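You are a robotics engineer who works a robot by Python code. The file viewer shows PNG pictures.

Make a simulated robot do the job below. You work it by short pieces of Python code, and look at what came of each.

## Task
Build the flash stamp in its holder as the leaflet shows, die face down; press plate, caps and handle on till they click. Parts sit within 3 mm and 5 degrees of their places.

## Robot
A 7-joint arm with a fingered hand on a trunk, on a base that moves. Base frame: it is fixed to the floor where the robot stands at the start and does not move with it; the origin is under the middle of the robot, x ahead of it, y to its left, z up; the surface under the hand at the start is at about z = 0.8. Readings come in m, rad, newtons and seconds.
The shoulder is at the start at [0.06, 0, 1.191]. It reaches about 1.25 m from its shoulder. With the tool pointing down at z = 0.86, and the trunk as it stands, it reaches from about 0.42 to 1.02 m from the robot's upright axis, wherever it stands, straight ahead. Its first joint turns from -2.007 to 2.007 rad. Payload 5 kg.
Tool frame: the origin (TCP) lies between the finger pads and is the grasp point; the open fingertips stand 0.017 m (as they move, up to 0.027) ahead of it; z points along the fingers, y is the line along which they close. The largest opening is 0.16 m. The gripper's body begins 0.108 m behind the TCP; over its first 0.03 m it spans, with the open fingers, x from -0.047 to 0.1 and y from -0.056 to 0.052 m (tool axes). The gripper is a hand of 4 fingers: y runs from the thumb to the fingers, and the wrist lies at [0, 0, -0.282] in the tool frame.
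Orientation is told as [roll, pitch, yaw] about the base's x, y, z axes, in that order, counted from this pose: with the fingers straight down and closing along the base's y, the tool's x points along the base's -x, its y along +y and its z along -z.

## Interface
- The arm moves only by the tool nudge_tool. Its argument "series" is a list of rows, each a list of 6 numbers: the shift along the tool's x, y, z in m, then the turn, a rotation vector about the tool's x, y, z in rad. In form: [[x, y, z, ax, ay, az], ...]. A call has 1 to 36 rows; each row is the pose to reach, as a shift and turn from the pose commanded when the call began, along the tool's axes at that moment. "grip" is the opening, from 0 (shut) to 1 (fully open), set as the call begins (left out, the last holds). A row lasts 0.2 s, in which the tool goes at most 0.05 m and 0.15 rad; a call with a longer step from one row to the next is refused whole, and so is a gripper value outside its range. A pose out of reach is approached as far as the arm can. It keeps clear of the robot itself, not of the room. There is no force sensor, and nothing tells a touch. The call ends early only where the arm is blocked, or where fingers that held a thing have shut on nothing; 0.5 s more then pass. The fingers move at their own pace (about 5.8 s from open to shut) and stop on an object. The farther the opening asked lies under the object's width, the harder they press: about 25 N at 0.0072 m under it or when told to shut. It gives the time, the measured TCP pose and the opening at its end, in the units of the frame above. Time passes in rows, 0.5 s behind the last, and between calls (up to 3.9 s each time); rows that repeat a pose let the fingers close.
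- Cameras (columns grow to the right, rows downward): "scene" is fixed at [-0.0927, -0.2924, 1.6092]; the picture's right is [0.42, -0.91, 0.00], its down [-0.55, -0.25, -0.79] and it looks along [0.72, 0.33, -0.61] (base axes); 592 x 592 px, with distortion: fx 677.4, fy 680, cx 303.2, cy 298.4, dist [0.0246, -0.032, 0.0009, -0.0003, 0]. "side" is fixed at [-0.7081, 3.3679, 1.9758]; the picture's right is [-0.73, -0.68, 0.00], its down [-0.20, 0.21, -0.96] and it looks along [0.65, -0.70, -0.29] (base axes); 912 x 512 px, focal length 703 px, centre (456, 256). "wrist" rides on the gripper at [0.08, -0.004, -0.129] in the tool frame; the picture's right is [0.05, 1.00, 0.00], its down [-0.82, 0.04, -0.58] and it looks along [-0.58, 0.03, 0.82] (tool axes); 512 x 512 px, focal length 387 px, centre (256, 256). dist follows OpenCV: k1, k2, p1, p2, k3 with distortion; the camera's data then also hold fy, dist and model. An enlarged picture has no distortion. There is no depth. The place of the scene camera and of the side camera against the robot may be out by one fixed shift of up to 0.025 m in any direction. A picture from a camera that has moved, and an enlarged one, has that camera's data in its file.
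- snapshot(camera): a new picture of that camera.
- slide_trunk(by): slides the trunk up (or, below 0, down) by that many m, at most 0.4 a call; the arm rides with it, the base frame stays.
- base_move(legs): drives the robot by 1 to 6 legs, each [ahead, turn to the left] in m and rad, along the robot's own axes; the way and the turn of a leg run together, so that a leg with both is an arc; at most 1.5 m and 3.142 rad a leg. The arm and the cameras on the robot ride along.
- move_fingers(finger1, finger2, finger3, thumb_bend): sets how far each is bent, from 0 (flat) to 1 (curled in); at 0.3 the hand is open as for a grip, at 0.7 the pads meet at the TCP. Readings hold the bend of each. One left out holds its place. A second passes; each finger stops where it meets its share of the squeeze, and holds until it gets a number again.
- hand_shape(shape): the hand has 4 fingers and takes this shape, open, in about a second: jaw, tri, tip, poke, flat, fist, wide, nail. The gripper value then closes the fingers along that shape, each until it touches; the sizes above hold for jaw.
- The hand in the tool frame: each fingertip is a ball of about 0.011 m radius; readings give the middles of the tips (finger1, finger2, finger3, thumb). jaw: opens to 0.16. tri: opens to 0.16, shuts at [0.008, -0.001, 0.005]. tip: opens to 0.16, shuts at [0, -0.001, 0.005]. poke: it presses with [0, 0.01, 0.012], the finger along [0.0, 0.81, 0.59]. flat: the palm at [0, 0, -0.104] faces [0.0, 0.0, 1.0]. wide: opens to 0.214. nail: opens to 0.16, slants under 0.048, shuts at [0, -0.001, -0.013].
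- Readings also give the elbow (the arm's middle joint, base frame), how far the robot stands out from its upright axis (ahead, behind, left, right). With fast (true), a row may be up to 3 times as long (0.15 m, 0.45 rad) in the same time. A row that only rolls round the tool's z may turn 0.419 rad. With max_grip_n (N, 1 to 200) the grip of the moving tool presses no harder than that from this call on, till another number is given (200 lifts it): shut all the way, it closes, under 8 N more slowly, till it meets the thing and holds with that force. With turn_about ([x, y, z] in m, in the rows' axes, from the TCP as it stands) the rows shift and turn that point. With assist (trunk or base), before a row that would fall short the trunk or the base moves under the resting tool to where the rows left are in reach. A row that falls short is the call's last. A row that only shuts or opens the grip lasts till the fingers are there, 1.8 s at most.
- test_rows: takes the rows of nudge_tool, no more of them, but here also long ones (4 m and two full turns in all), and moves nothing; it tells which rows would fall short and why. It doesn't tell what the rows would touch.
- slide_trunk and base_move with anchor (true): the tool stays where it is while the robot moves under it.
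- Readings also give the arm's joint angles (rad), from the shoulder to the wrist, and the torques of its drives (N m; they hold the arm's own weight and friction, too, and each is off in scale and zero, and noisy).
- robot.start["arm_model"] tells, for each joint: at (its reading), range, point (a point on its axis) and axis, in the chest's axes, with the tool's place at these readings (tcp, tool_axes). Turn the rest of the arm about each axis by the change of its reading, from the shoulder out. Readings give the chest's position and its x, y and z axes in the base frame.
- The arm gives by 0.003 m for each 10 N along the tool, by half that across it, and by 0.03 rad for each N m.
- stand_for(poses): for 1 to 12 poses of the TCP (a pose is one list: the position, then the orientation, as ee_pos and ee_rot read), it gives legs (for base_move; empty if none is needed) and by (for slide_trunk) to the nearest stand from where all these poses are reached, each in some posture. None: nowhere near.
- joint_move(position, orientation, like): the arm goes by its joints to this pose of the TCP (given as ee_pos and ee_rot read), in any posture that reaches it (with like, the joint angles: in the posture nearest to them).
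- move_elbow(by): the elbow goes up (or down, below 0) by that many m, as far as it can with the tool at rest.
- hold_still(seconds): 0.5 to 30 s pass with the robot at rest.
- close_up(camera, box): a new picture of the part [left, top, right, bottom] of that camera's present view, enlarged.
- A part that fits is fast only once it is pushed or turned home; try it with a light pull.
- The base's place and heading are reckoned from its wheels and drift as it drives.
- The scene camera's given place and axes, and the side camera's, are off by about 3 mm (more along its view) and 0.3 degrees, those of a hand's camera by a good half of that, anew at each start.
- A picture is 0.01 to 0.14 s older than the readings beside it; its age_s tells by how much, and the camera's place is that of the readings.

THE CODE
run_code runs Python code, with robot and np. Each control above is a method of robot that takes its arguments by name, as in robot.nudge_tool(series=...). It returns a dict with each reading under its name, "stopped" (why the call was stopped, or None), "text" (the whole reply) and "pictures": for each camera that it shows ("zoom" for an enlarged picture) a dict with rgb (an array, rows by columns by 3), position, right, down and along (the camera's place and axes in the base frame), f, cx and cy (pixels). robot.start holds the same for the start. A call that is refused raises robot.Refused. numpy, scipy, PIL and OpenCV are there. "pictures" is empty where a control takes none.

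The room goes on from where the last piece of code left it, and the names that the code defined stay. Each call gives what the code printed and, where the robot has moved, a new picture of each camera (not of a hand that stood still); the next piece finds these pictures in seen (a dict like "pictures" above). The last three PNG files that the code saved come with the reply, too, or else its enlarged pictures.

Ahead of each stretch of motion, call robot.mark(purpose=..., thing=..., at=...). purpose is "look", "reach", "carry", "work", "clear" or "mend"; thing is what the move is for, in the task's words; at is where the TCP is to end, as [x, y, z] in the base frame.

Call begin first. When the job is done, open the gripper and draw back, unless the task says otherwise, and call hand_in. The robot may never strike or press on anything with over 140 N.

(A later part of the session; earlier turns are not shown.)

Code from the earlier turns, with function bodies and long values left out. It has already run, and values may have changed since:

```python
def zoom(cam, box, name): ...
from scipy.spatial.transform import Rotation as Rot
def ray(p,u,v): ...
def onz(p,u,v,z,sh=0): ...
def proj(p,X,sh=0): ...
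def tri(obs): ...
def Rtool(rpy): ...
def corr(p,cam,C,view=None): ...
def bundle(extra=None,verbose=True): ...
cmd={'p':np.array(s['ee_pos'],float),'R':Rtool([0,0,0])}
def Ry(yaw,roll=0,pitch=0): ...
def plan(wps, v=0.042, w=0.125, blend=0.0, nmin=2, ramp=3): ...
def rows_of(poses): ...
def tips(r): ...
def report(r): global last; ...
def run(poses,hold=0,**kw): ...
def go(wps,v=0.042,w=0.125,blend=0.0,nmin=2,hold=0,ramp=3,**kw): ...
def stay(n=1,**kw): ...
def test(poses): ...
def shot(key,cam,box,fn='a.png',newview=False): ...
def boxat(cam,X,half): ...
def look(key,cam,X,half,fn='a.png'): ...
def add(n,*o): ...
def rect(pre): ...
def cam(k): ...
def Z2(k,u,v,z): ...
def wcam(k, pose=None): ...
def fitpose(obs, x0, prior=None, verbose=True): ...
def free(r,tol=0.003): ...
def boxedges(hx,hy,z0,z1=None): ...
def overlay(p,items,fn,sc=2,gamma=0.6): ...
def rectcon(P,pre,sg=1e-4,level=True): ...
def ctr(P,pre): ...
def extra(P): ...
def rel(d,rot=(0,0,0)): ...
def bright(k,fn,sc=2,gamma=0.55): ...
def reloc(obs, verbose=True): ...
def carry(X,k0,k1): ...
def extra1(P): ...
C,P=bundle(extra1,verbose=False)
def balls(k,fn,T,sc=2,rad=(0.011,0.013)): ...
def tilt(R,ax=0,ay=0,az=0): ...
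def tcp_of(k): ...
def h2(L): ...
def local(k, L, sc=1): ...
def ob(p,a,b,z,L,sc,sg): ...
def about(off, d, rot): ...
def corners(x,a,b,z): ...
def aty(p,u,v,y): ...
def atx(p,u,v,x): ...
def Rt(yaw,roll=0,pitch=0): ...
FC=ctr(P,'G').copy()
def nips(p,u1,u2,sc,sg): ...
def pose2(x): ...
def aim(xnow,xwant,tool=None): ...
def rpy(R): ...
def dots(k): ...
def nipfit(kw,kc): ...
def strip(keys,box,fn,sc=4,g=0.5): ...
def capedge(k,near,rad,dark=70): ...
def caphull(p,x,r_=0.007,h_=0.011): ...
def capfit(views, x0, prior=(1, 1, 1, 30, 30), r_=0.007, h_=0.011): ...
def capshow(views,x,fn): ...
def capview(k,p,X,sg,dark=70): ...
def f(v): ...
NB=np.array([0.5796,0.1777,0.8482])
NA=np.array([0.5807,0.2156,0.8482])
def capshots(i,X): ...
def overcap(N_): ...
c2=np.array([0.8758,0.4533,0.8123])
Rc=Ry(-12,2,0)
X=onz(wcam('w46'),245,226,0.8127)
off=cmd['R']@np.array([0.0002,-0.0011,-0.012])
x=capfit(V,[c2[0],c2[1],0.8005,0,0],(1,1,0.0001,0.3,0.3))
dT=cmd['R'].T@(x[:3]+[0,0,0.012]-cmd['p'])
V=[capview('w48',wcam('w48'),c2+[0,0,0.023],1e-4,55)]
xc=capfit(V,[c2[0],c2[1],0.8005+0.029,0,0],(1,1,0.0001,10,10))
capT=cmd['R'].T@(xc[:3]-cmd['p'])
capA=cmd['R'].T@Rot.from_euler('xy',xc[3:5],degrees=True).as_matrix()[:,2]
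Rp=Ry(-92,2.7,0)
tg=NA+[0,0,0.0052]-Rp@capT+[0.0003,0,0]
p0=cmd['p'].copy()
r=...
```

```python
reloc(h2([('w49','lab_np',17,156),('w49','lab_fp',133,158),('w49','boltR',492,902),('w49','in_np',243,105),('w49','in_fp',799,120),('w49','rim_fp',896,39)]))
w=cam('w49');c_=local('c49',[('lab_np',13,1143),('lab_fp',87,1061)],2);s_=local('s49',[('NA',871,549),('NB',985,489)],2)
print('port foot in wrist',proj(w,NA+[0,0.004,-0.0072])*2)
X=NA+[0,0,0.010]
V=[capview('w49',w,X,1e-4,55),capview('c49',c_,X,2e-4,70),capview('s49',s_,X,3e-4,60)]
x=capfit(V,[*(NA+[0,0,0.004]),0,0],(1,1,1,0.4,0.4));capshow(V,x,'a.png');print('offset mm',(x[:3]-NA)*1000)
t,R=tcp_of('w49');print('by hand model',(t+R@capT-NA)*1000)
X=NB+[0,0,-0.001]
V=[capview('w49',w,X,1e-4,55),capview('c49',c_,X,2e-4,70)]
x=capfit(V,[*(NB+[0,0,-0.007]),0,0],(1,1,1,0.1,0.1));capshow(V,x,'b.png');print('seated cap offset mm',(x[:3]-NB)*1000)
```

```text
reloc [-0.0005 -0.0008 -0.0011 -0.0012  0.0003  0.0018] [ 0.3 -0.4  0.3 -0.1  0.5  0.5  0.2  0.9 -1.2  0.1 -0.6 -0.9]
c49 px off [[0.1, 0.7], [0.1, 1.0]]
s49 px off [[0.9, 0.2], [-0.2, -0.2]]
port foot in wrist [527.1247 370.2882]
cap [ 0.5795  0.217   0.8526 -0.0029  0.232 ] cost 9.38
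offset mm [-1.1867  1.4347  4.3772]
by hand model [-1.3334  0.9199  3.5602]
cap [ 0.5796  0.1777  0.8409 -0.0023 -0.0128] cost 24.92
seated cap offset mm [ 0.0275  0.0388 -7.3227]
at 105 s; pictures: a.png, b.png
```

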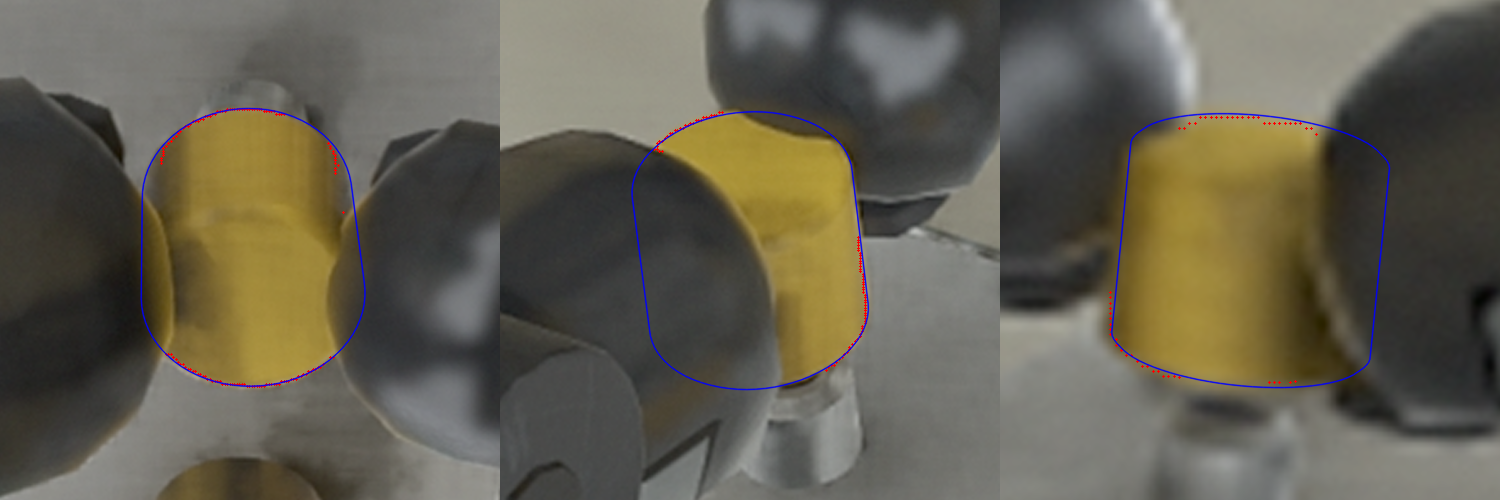

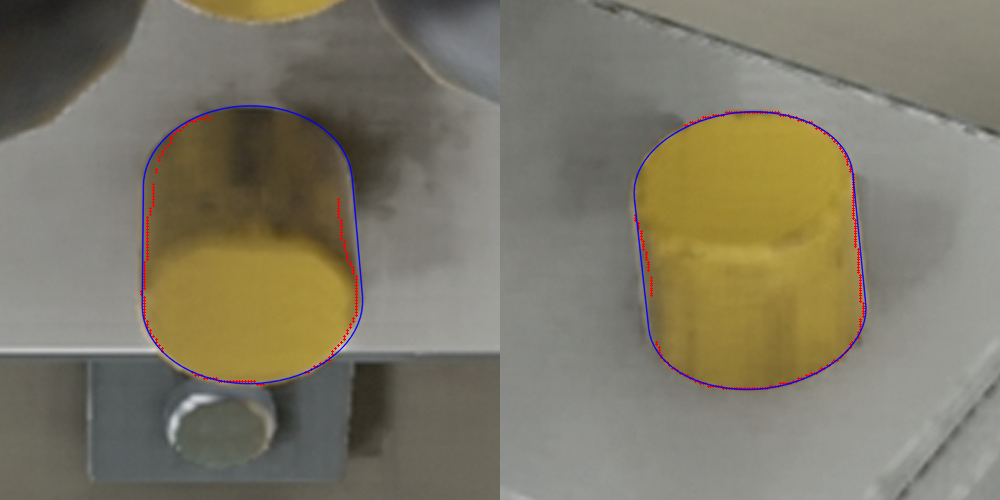

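```python
r=run([rel([0.4,-0.8,-1.0]),rel([0.55,-1.05,-2.8])])
capshots(50,NA)
c_=local('c50',[('lab_np',13,1143),('lab_fp',87,1061)],2);s_=local('s50',[('NA',871,549),('NB',985,489)],2)
X=NA+[0,0,0.008]
V=[capview('c50',c_,X,2e-4,70),capview('s50',s_,X,3e-4,60)]
x=capfit(V,[*(NA+[0,0,0.002]),0,0],(1,1,1,0.4,0.4));print('offset mm',(x[:3]-NA)*1000)
```

```text
t 105.9 stopped None pos [0.583, 0.2152, 0.8506] err mm [-1.4 -0.2 -0. ] rot [  2.35   0.   -91.85] open 0.009
  tips [[0.0307, 0.1104, -0.0025], [0.0003, 0.0137, -0.0125], [-0.0298, 0.1007, 0.002], [0.0004, -0.0192, -0.014]] tau [2.04, -29.24, -2.77, -8.24, 0.3, 0.29, 0.1]
c50 px off [[0.1, 0.7], [0.1, 1.0]]
s50 px off [[0.9, 0.2], [-0.2, -0.2]]
cap [0.5803 0.2157 0.8506 0.0404 0.0188] cost 1.83
offset mm [-0.3615  0.1456  2.4486]
at 106 s; pictures: scene, wrist, side, a.png, b.png, c.png
```

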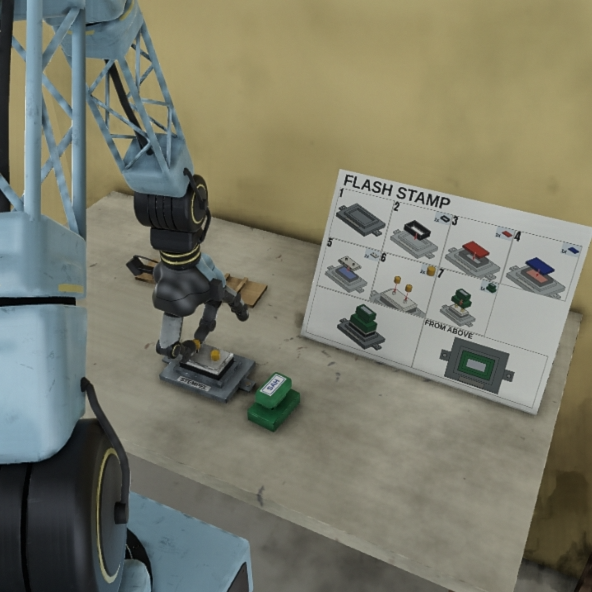

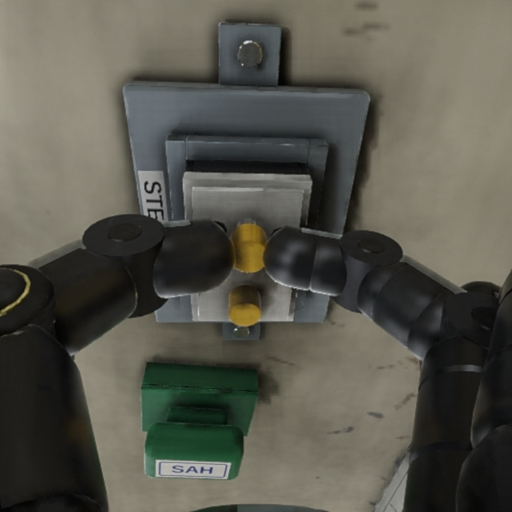

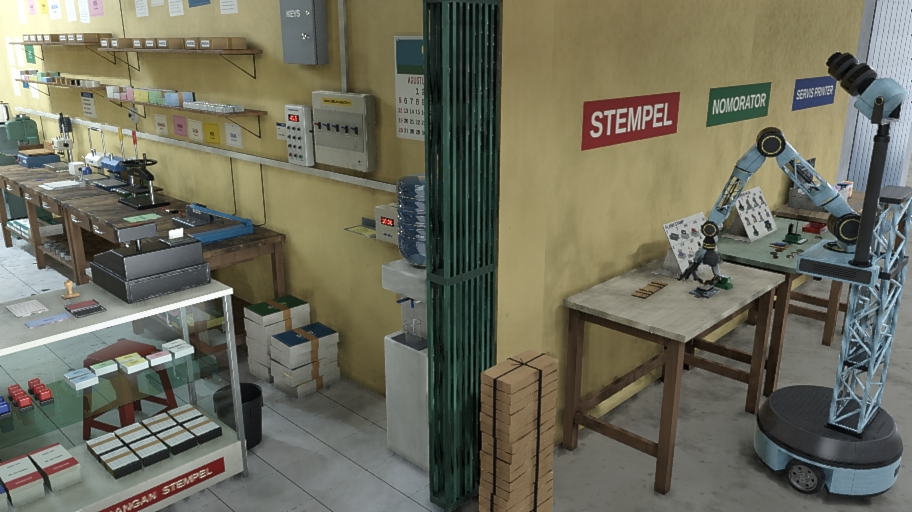

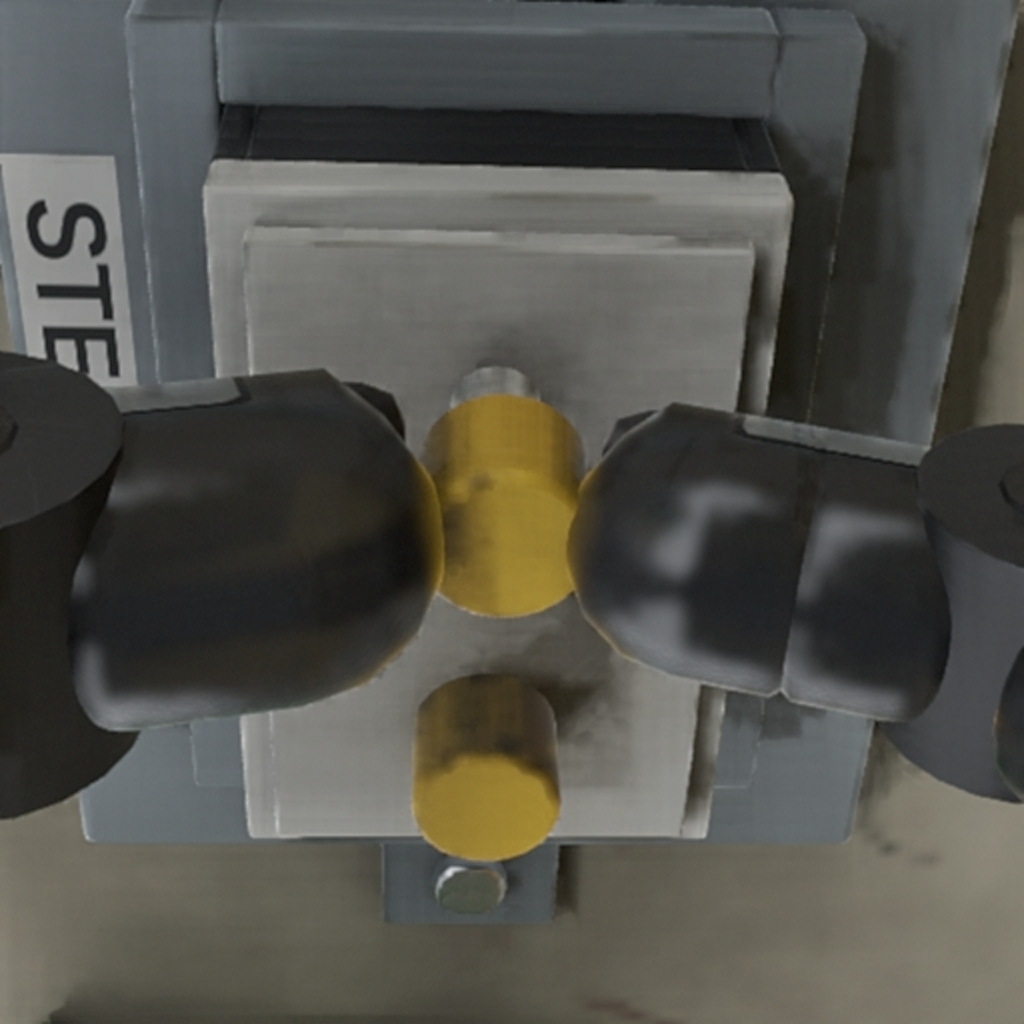

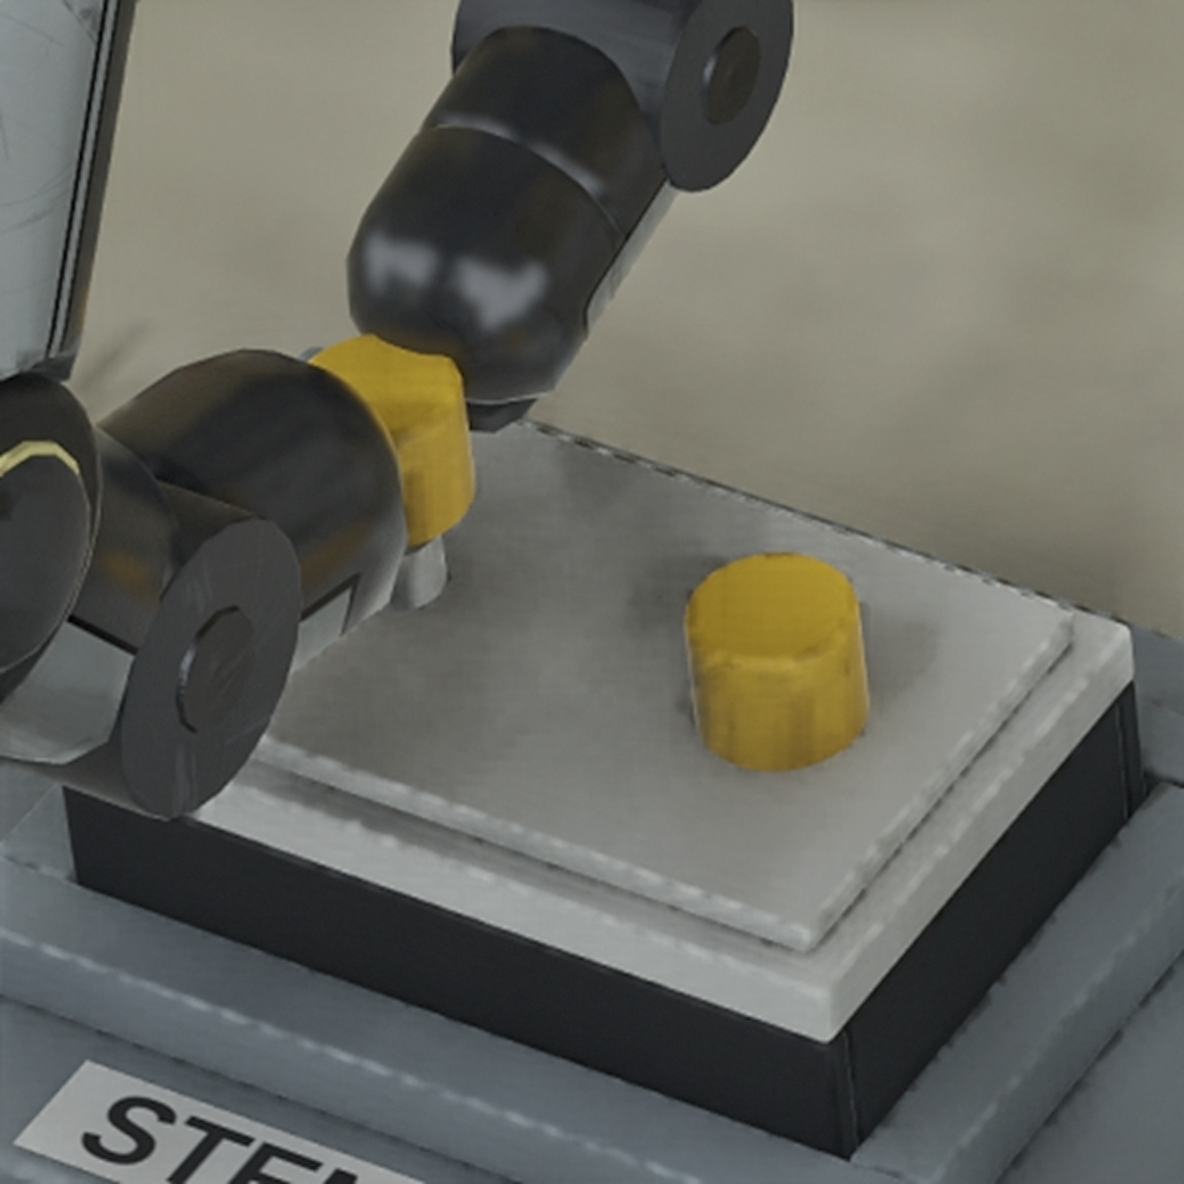

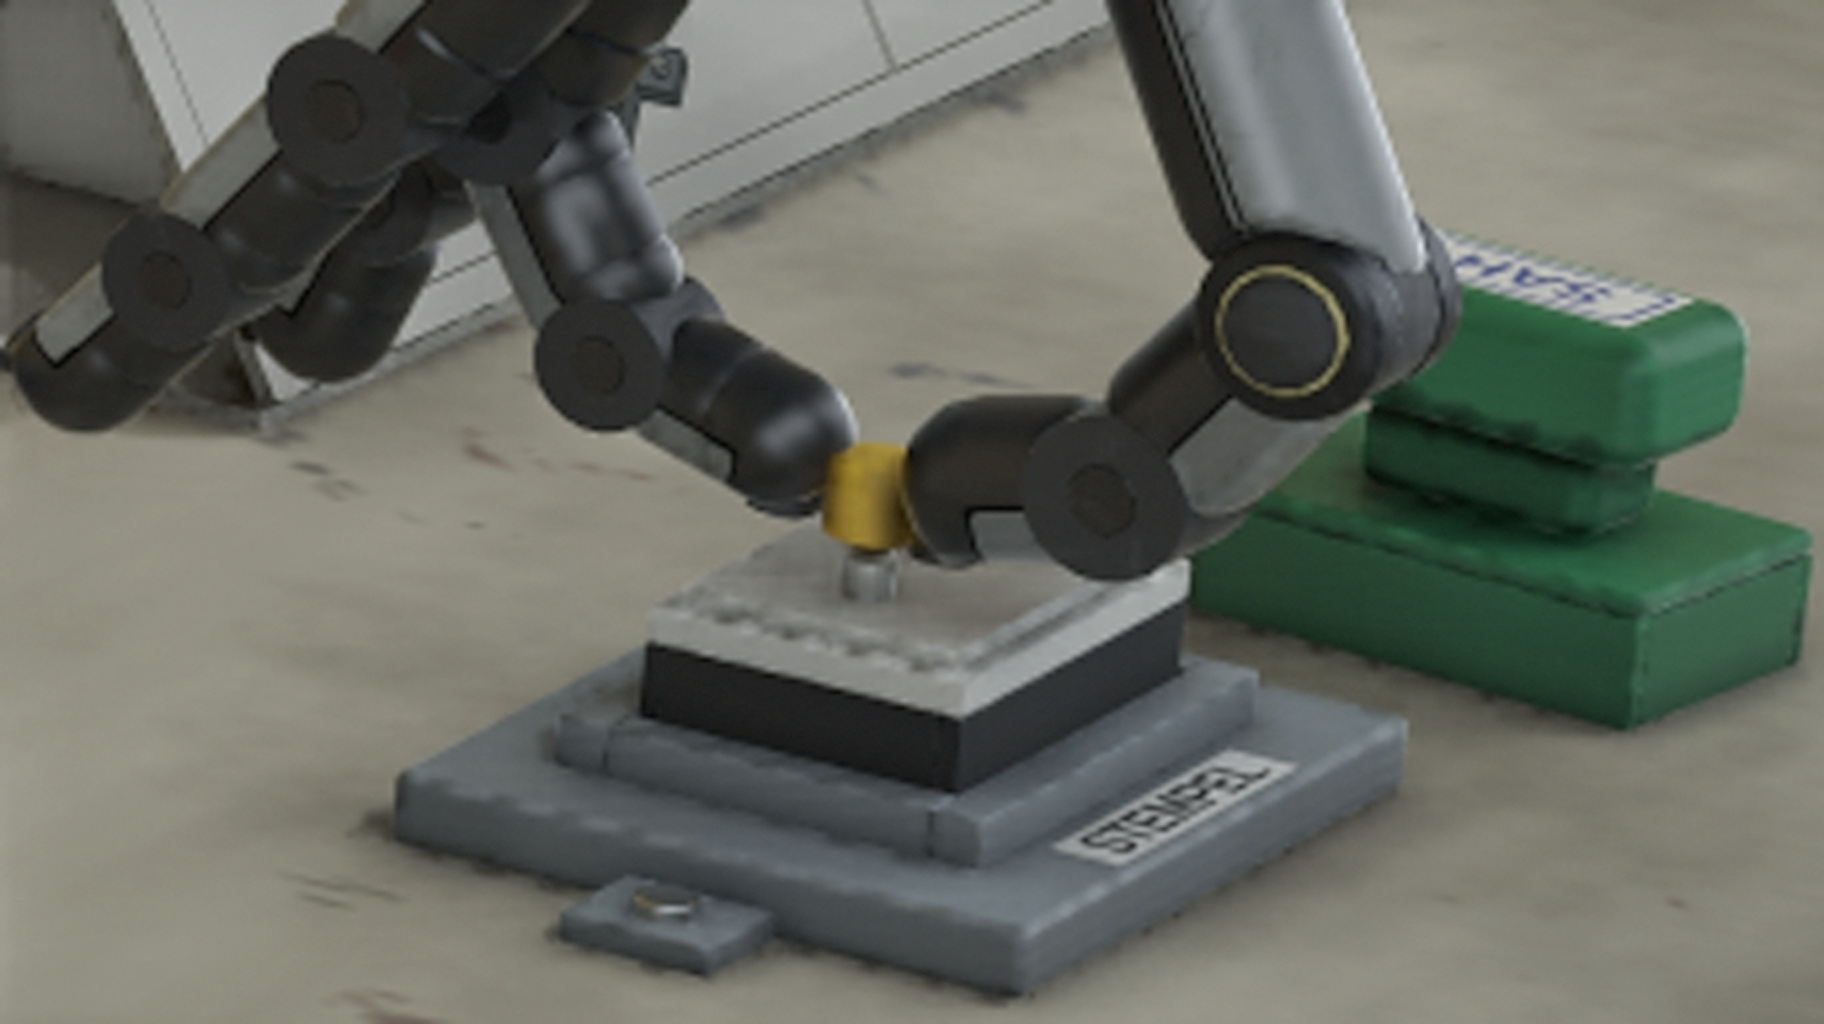

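```python
r=go([rel([-0.3,0.05,-1.2]),rel([-0.3,0.05,-7.3])],v=0.0022,ramp=1)
capshots(51,NA)
c_=local('c51',[('lab_np',13,1143),('lab_fp',87,1061)],2);s_=local('s51',[('NA',871,549),('NB',985,489)],2)
X=NA+[0,0,0.002]
V=[capview('c51',c_,X,2e-4,70),capview('s51',s_,X,3e-4,60)]
x=capfit(V,[*(NA+[0,0,-0.004]),0,0],(1,1,1,0.4,0.4));print('offset mm',(x[:3]-NA)*1000)
bright('w51','a.png',1,0.8);bright('c51','b.png',1,0.8)
```

```text
t 107.1 stopped None pos [0.5833, 0.2153, 0.8426] err mm [-0.8 -0.1 -0.7] rot [  2.35   0.   -91.85] open 0.009
  tips [[0.0307, 0.1104, -0.0025], [0.0003, 0.0137, -0.0125], [-0.0298, 0.1007, 0.002], [0.0004, -0.0192, -0.014]] tau [2.18, -30.02, -3.05, -7.9, 0.37, 0.29, 0.12]
c51 px off [[0.1, 0.7], [0.1, 1.0]]
s51 px off [[0.9, 0.2], [-0.2, -0.2]]
cap [ 0.581   0.2154  0.8429  0.011  -0.0059] cost 4.74
offset mm [ 0.2914 -0.1685 -5.3407]
at 107 s; pictures: scene, wrist, side, c.png, a.png, b.png
```

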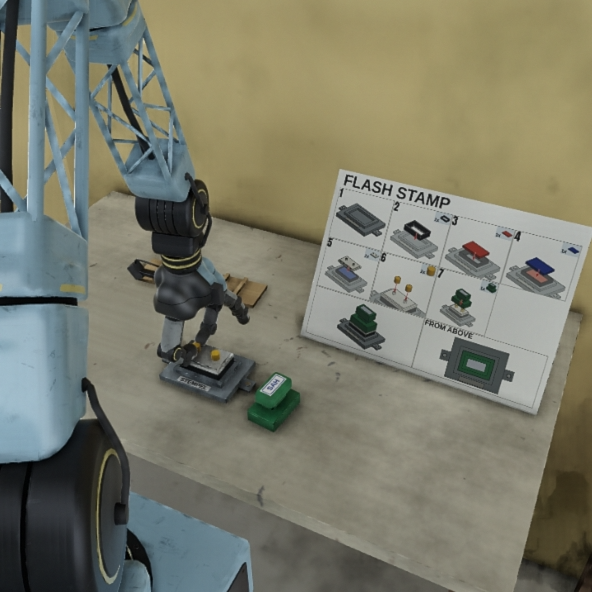

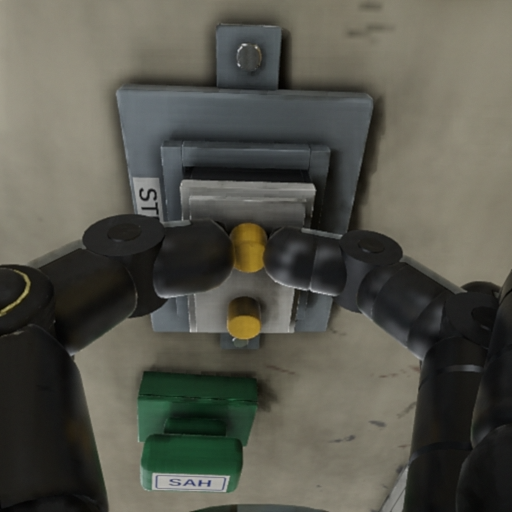

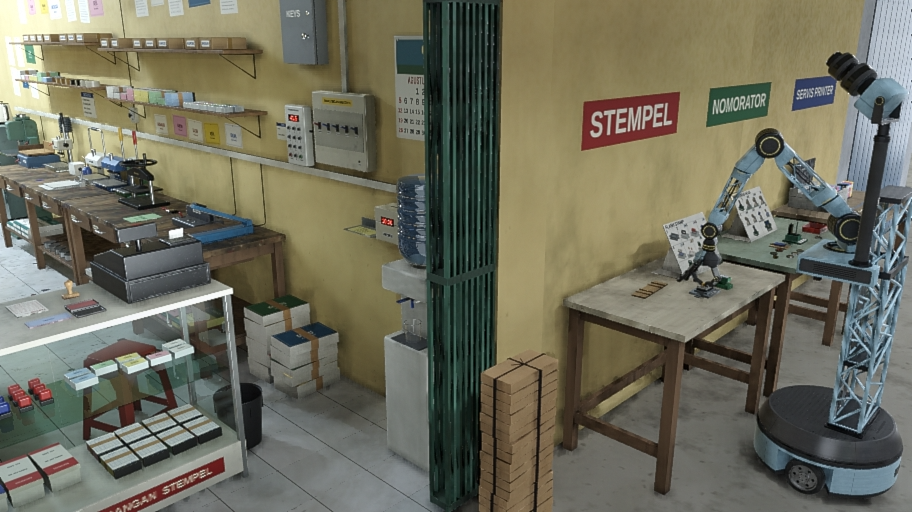

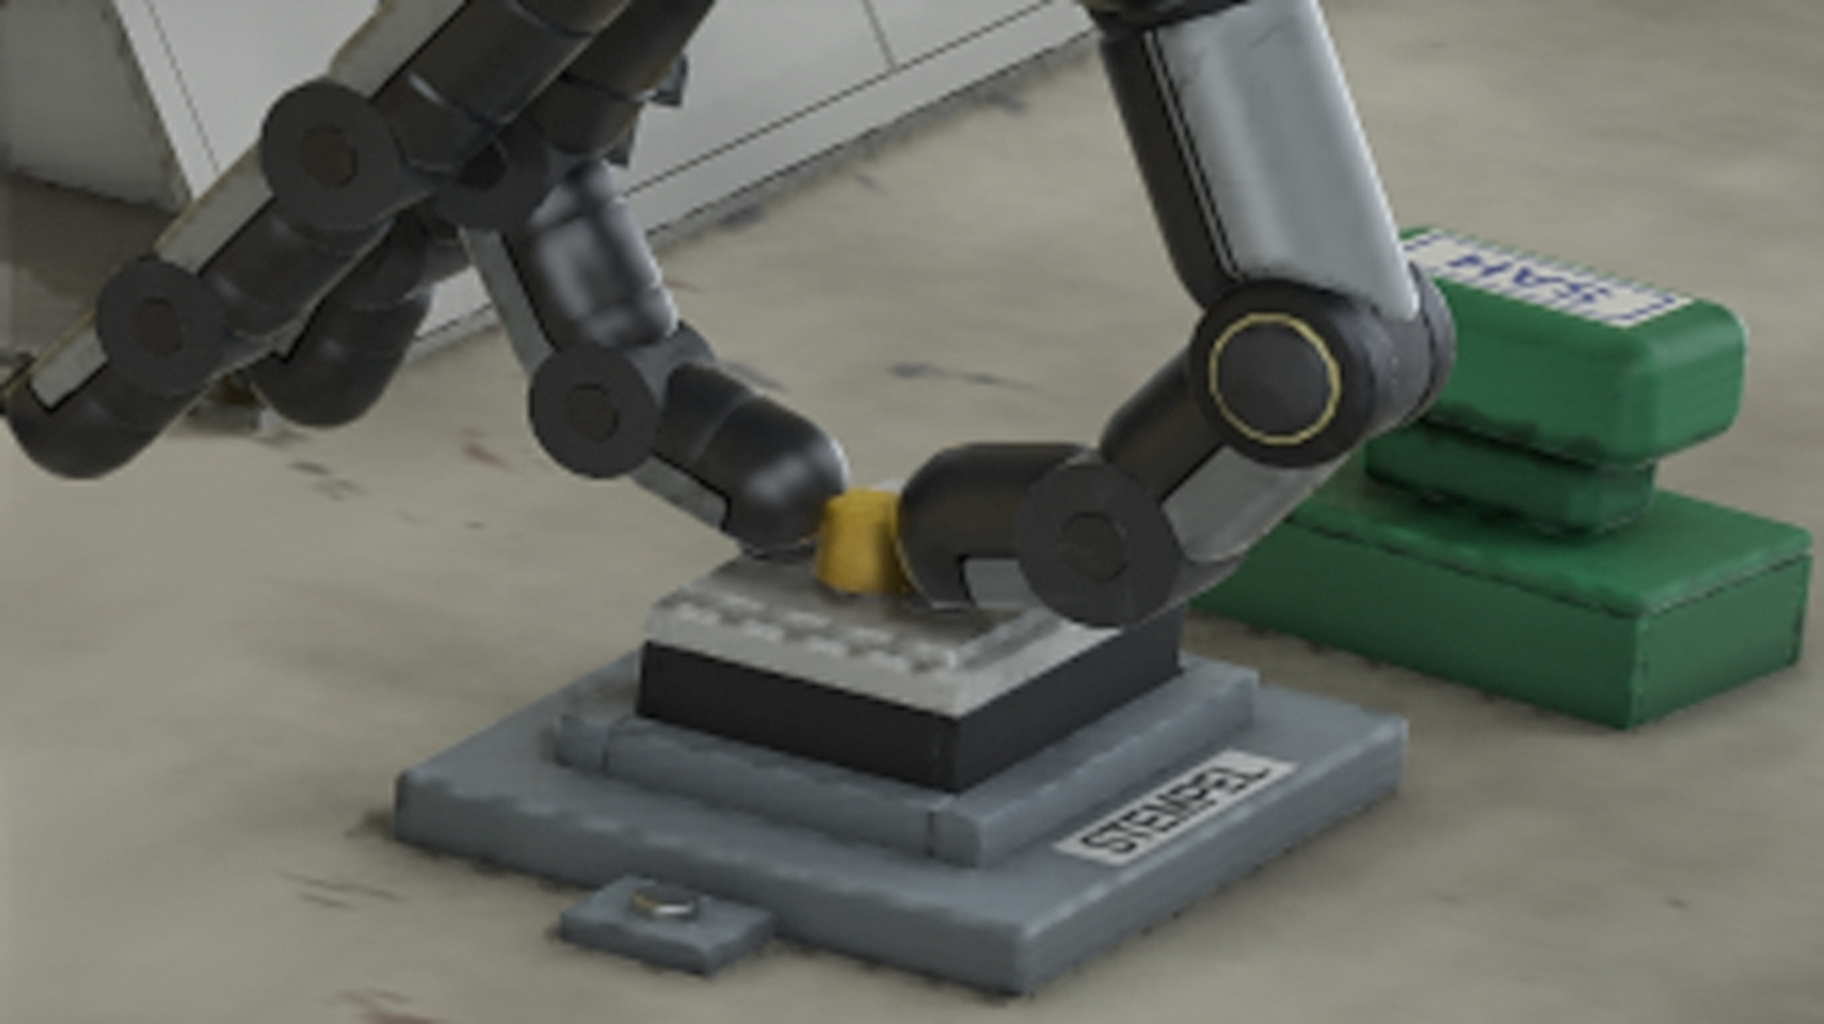

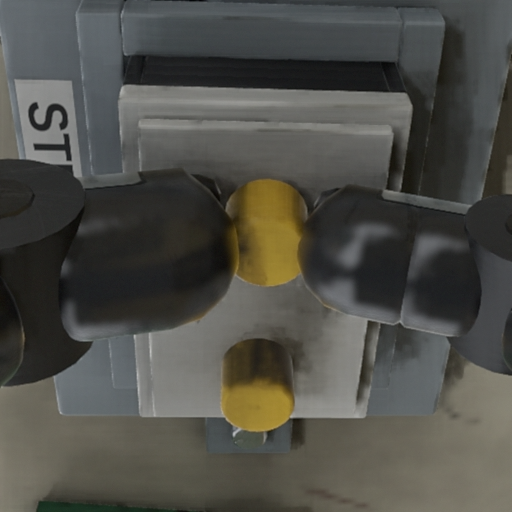

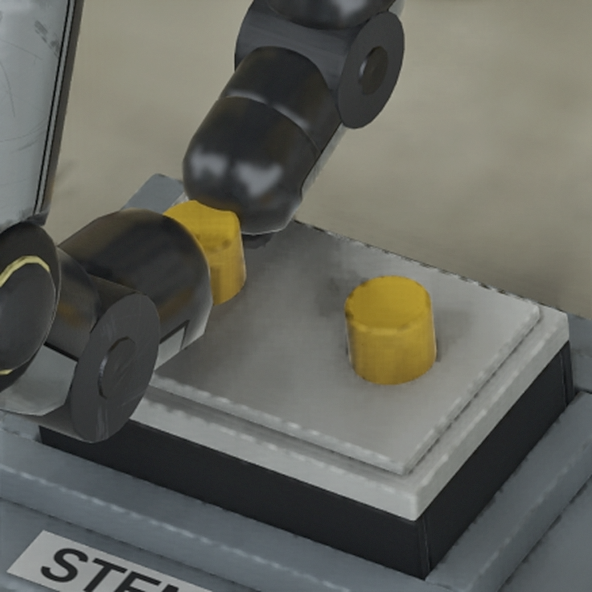

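```python
r=overcap(NA+[0.0008,-0.0002,0])
look('c52','scene',FC+[0,0,0.015],0.05,'b.png')
look('w52','wrist',NA,0.04,'c.png');bright('w52','c.png',1,0.8)
if free(r,0.003) and abs(r['fingertips'][1][1]+r['fingertips'][3][1]+0.0035)<0.003:
    r=go([rel([0,0,-15.5])],v=0.0025,ramp=1)
look('c53','scene',FC+[0,0,0.015],0.05,'b.png')
strip(['c52','c53'],[150,190,270,330],'a.png',5,0.8)
```

```text
t 109.4 stopped None pos [0.5841, 0.2136, 0.8578] err mm [ 0.  -1.8 -1. ] rot [  2.52   0.   -91.79] open 0.0201
  tips [[0.0306, 0.1204, -0.0112], [-0.0005, 0.0204, -0.0112], [-0.0298, 0.1234, -0.0152], [-0.0004, -0.0229, -0.0142]] tau [1.16, -28.58, -3.28, -8.47, 0.21, 0.43, 0.17]
t 110.7 stopped None pos [0.5826, 0.2136, 0.8576] err mm [-0.1 -1.5  0.4] rot [  0.69   0.23 -91.79] open 0.0001
  tips [[0.0299, 0.1186, -0.0097], [-0.0001, 0.0084, -0.0104], [-0.0298, 0.1234, -0.0152], [-0.0002, -0.0122, -0.0129]] tau [1.08, -28.35, -3.0, -8.71, 0.31, 0.47, 0.18]
t 112.6 stopped None pos [0.582, 0.216, 0.849] err mm [-0.7  0.9  7.3] rot [  0.46   0.06 -91.79] open 0.0005
  tips [[0.0303, 0.105, 0.0005], [0.0007, 0.0076, -0.0143], [-0.0301, 0.1008, 0.0016], [0.0003, -0.0114, -0.0156]] tau [1.45, -19.51, -2.06, -4.4, 0.29, 0.42, 0.17]
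at 113 s; pictures: scene, wrist, side, c.png, b.png, a.png
```

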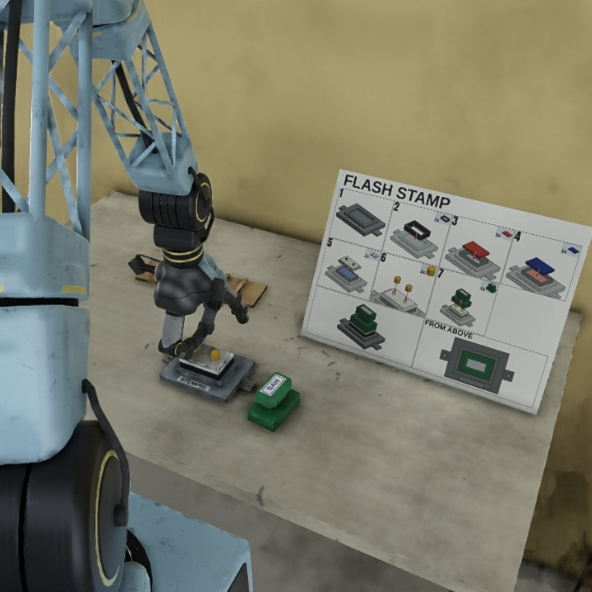

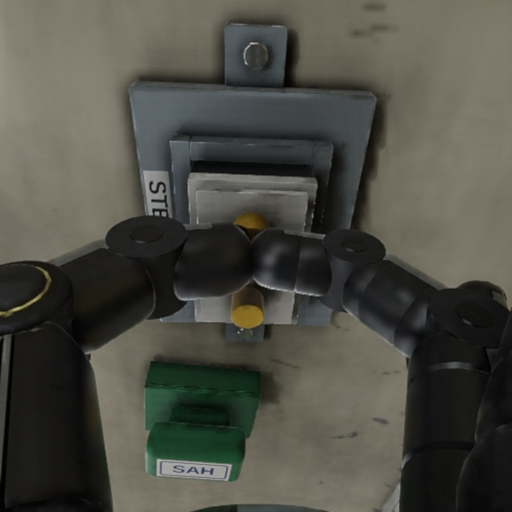

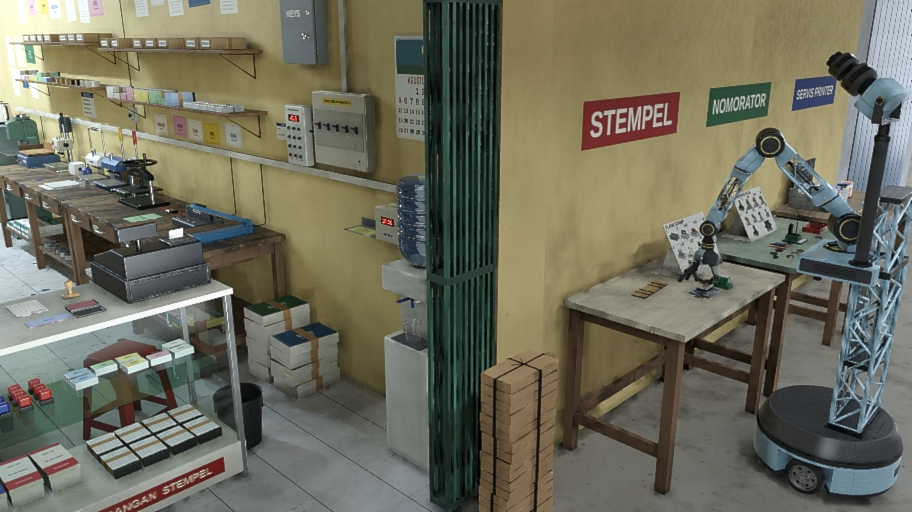

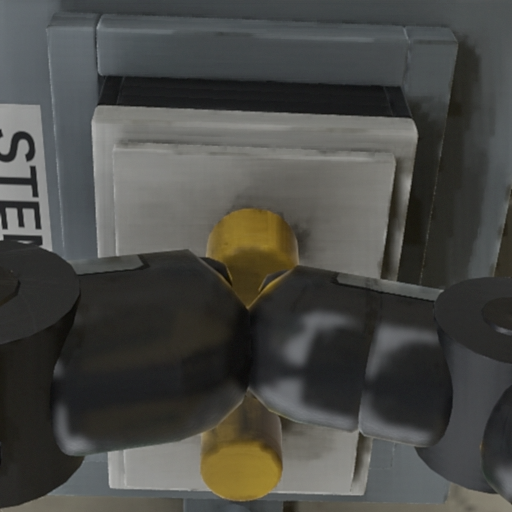

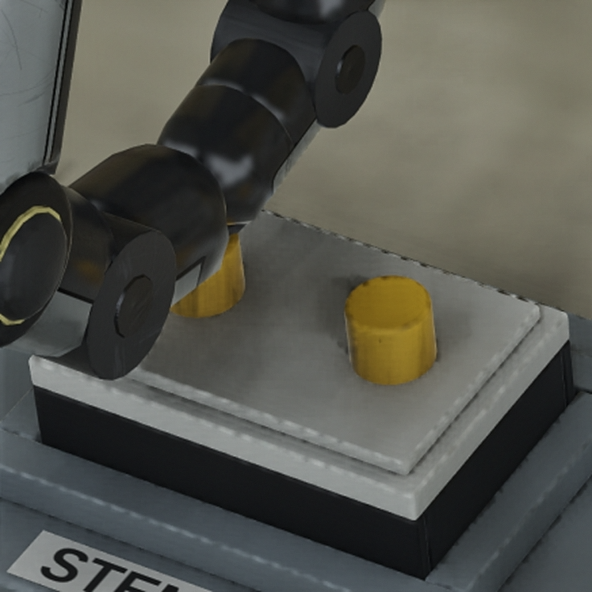

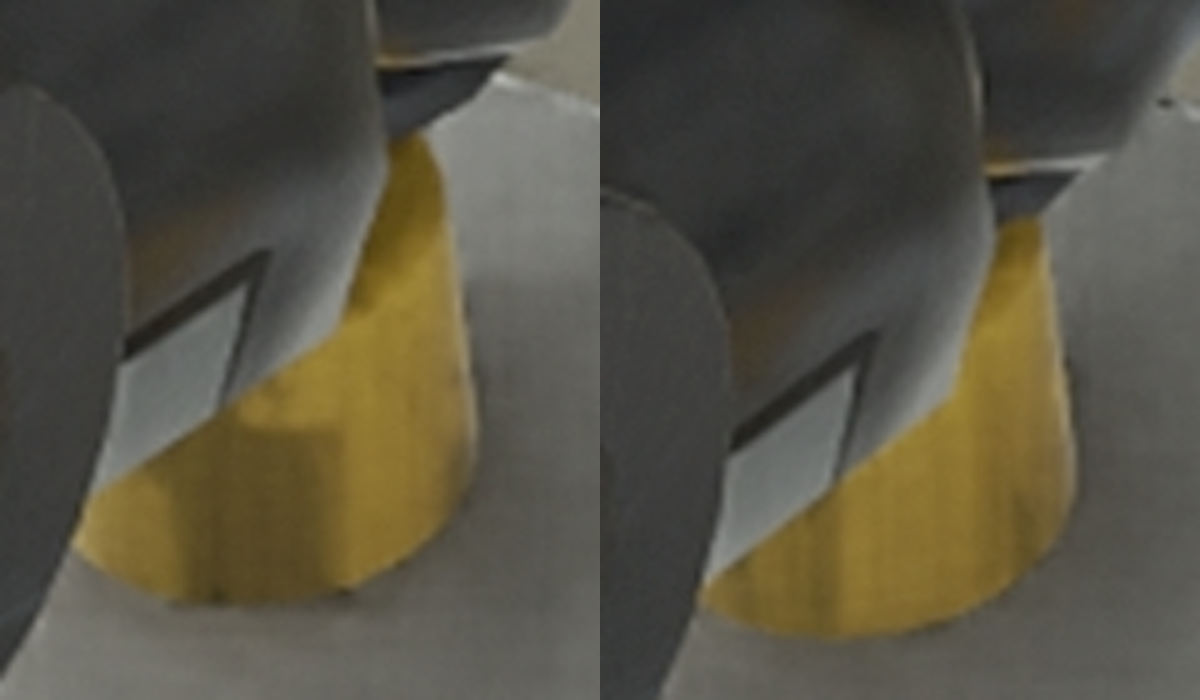

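```python
hc=ctr(P,'hl');rect('hl')
robot.mark(purpose='clear',thing='cap',at=[0.582,0.21,0.895])
p0=cmd['p'].copy()
r=go([([p0[0],p0[1],0.87],None),([p0[0]-0.002,p0[1]-0.01,0.897],Ry(-89))],v=0.022,blend=0.006,ramp=2)
robot.mark(purpose='reach',thing='handle',at=[float(hc[0]),float(hc[1]),0.854])
r=robot.hand_shape(shape='jaw');report(r)
Rh=Ry(-7.95)
r=go([([hc[0],hc[1],0.892],Rh)],v=0.02,w=0.095,grip=0.32)
look('w54','wrist',hc-[0,0,0.02],0.06,'a.png');bright('w54','a.png',2,0.7)
look('c54','scene',FC+[0,0,0.015],0.05,'b.png')
```

```text
hl centre [0.5484 0.0551 0.8589] size 0.044 0.0201 yaw -7.98 -7.97 dz 0.0 -0.0
t 113.9 stopped None pos [0.5799, 0.2053, 0.8976] err mm [-0.8  0.2  0.6] rot [  0.06  -0.23 -89.32] open 0.0
  tips [[0.0302, 0.1013, 0.0021], [-0.0002, 0.0066, -0.012], [-0.0296, 0.1005, 0.0019], [0.0004, -0.0111, -0.0148]] tau [1.3, -27.8, -3.32, -9.15, 0.2, 0.51, 0.2]
t 114.8 stopped None pos [0.5798, 0.2054, 0.8973] err mm [-0.9  0.3  0.3] rot [ -0.06  -0.34 -89.32] open 0.1598
  tips [[0.0294, 0.0897, 0.0055], [-0.0006, 0.0844, 0.007], [-0.0301, 0.0905, 0.006], [0.0, -0.0871, 0.0073]] tau [1.56, -27.84, -2.81, -9.38, 0.31, 0.48, 0.18]
t 118.7 stopped None pos [0.5471, 0.0549, 0.8914] err mm [-1.3 -0.2 -0.6] rot [ 0.06  0.29 -8.08] open 0.0512
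  tips [[0.0306, 0.0371, 0.0059], [-0.0002, 0.0365, 0.0061], [-0.0305, 0.0358, 0.0063], [0.0001, -0.039, 0.0044]] tau [1.69, -23.72, 1.07, -7.98, 0.36, 0.52, 0.14]
at 119 s; pictures: scene, wrist, side, a.png, b.png
```

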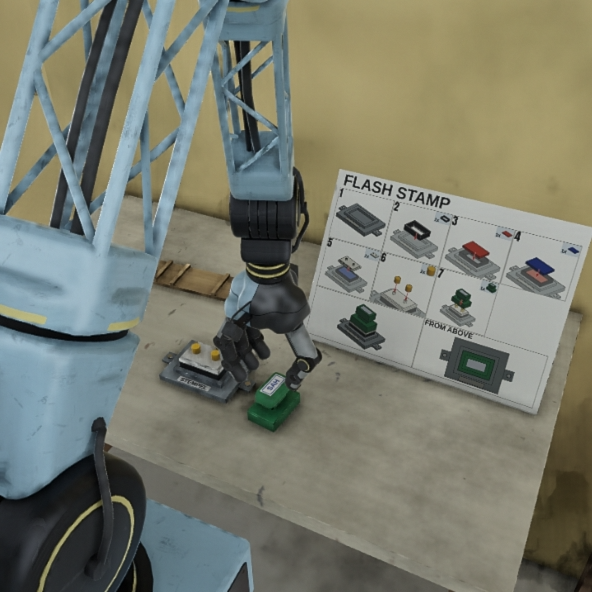

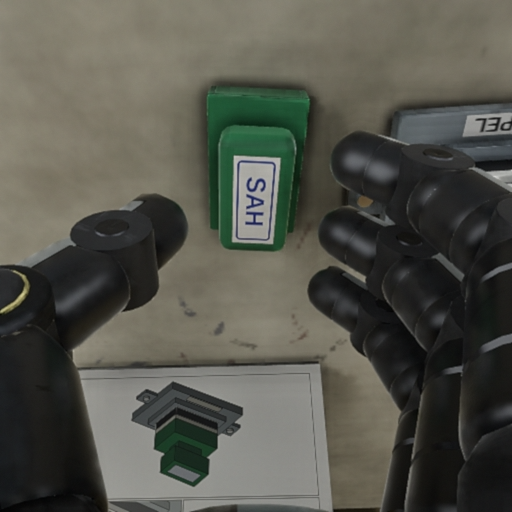

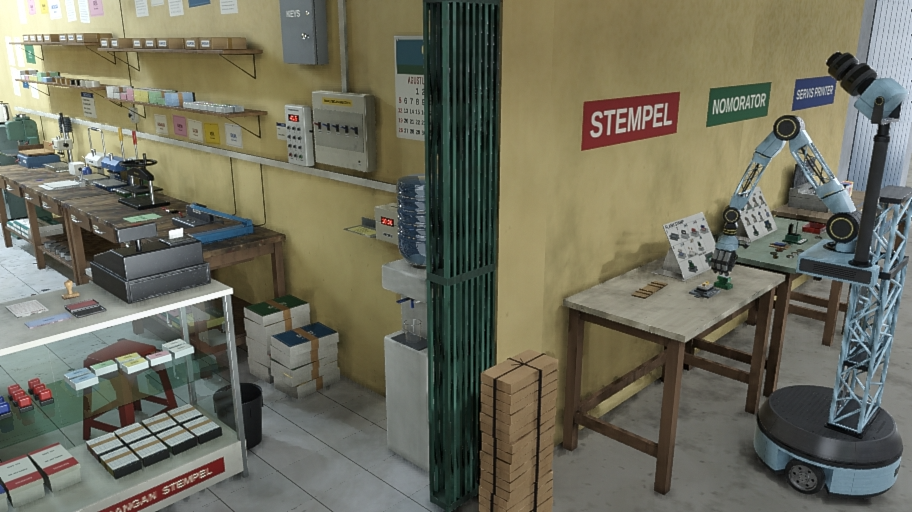

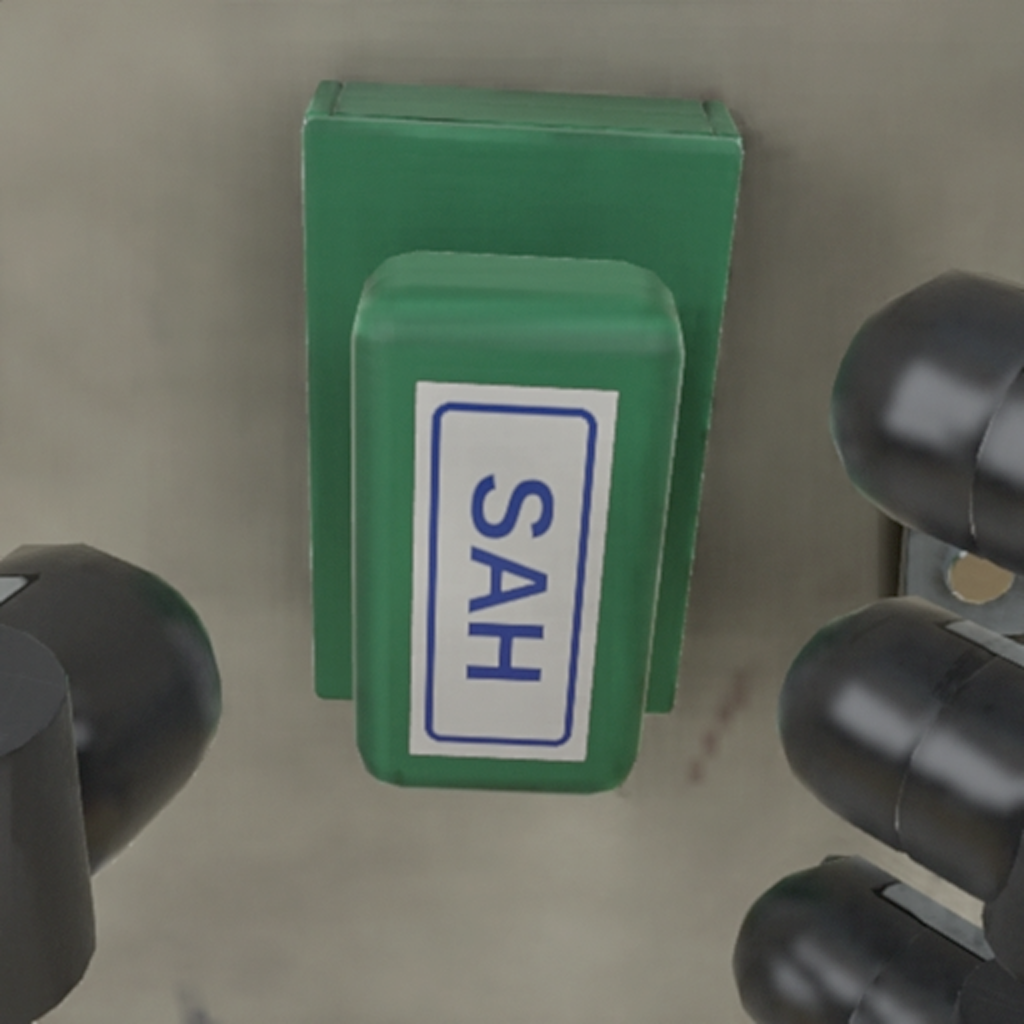

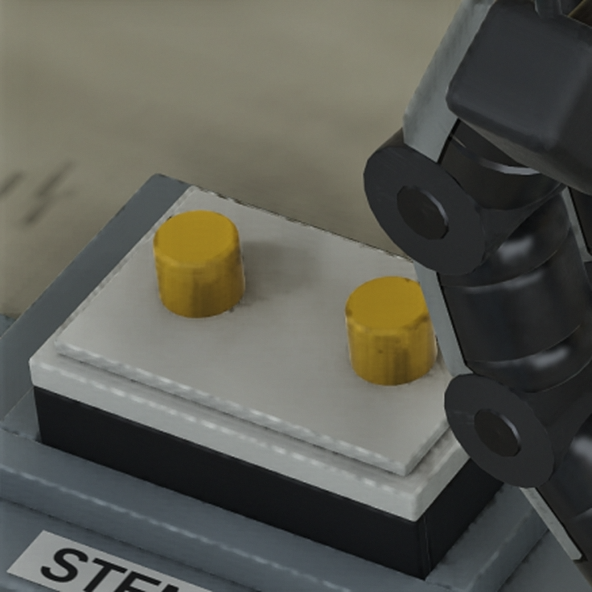

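```python
print(cmd)
print(last['text'][:1500])
r=robot.snapshot(camera='wrist'); 
from PIL import Image
Image.fromarray(r['pictures']['wrist']['rgb']).resize((1024,1024),Image.LANCZOS).save('w_now.png')
r=robot.snapshot(camera='scene'); 
Image.fromarray(r['pictures']['scene']['rgb']).resize((1184,1184),Image.LANCZOS).save('s_now.png')
```

```text
{'p': array([0.5484, 0.0551, 0.892 ]), 'R': array([[-0.9904,  0.1383, -0.    ],
       [ 0.1383,  0.9904, -0.    ],
       [-0.    ,  0.    , -1.    ]])}
clock: 118.7
ee_pos: [0.5471, 0.0549, 0.8914]
ee_rot: [0.001, 0.005, -0.141]
opening: 0.0512
shape: jaw
bend: [0.57, 0.57, 0.57, 0.57]
fingertips: [[0.0306, 0.0371, 0.0059], [-0.0002, 0.0365, 0.0061], [-0.0305, 0.0358, 0.0063], [0.0001, -0.039, 0.0044]]
joint angles: [0.052, 0.557, 0.188, 2.255, -0.281, 0.354, -1.058]
joint torques: [1.69, -23.72, 1.07, -7.98, 0.36, 0.52, 0.14]
elbow: [0.3588, -0.0083, 1.5939]
joints allow a turn about the tool's z of: [5.411, -2.793]
trunk travel left (down, up): [-0.546, 0.444]
robot x, y, heading: [0.0037, 0.0016, 0.002]
stands out: [0.612, 0.31, 0.35, 0.35]
chest position: [0.001, 0.0011, 1.1916]
chest axes: [[1.0, 0.0, -0.0001], [0.0, 1.0, 0.0], [0.0001, 0.0, 1.0]]
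at 119 s; pictures: w_now.png, s_now.png
```

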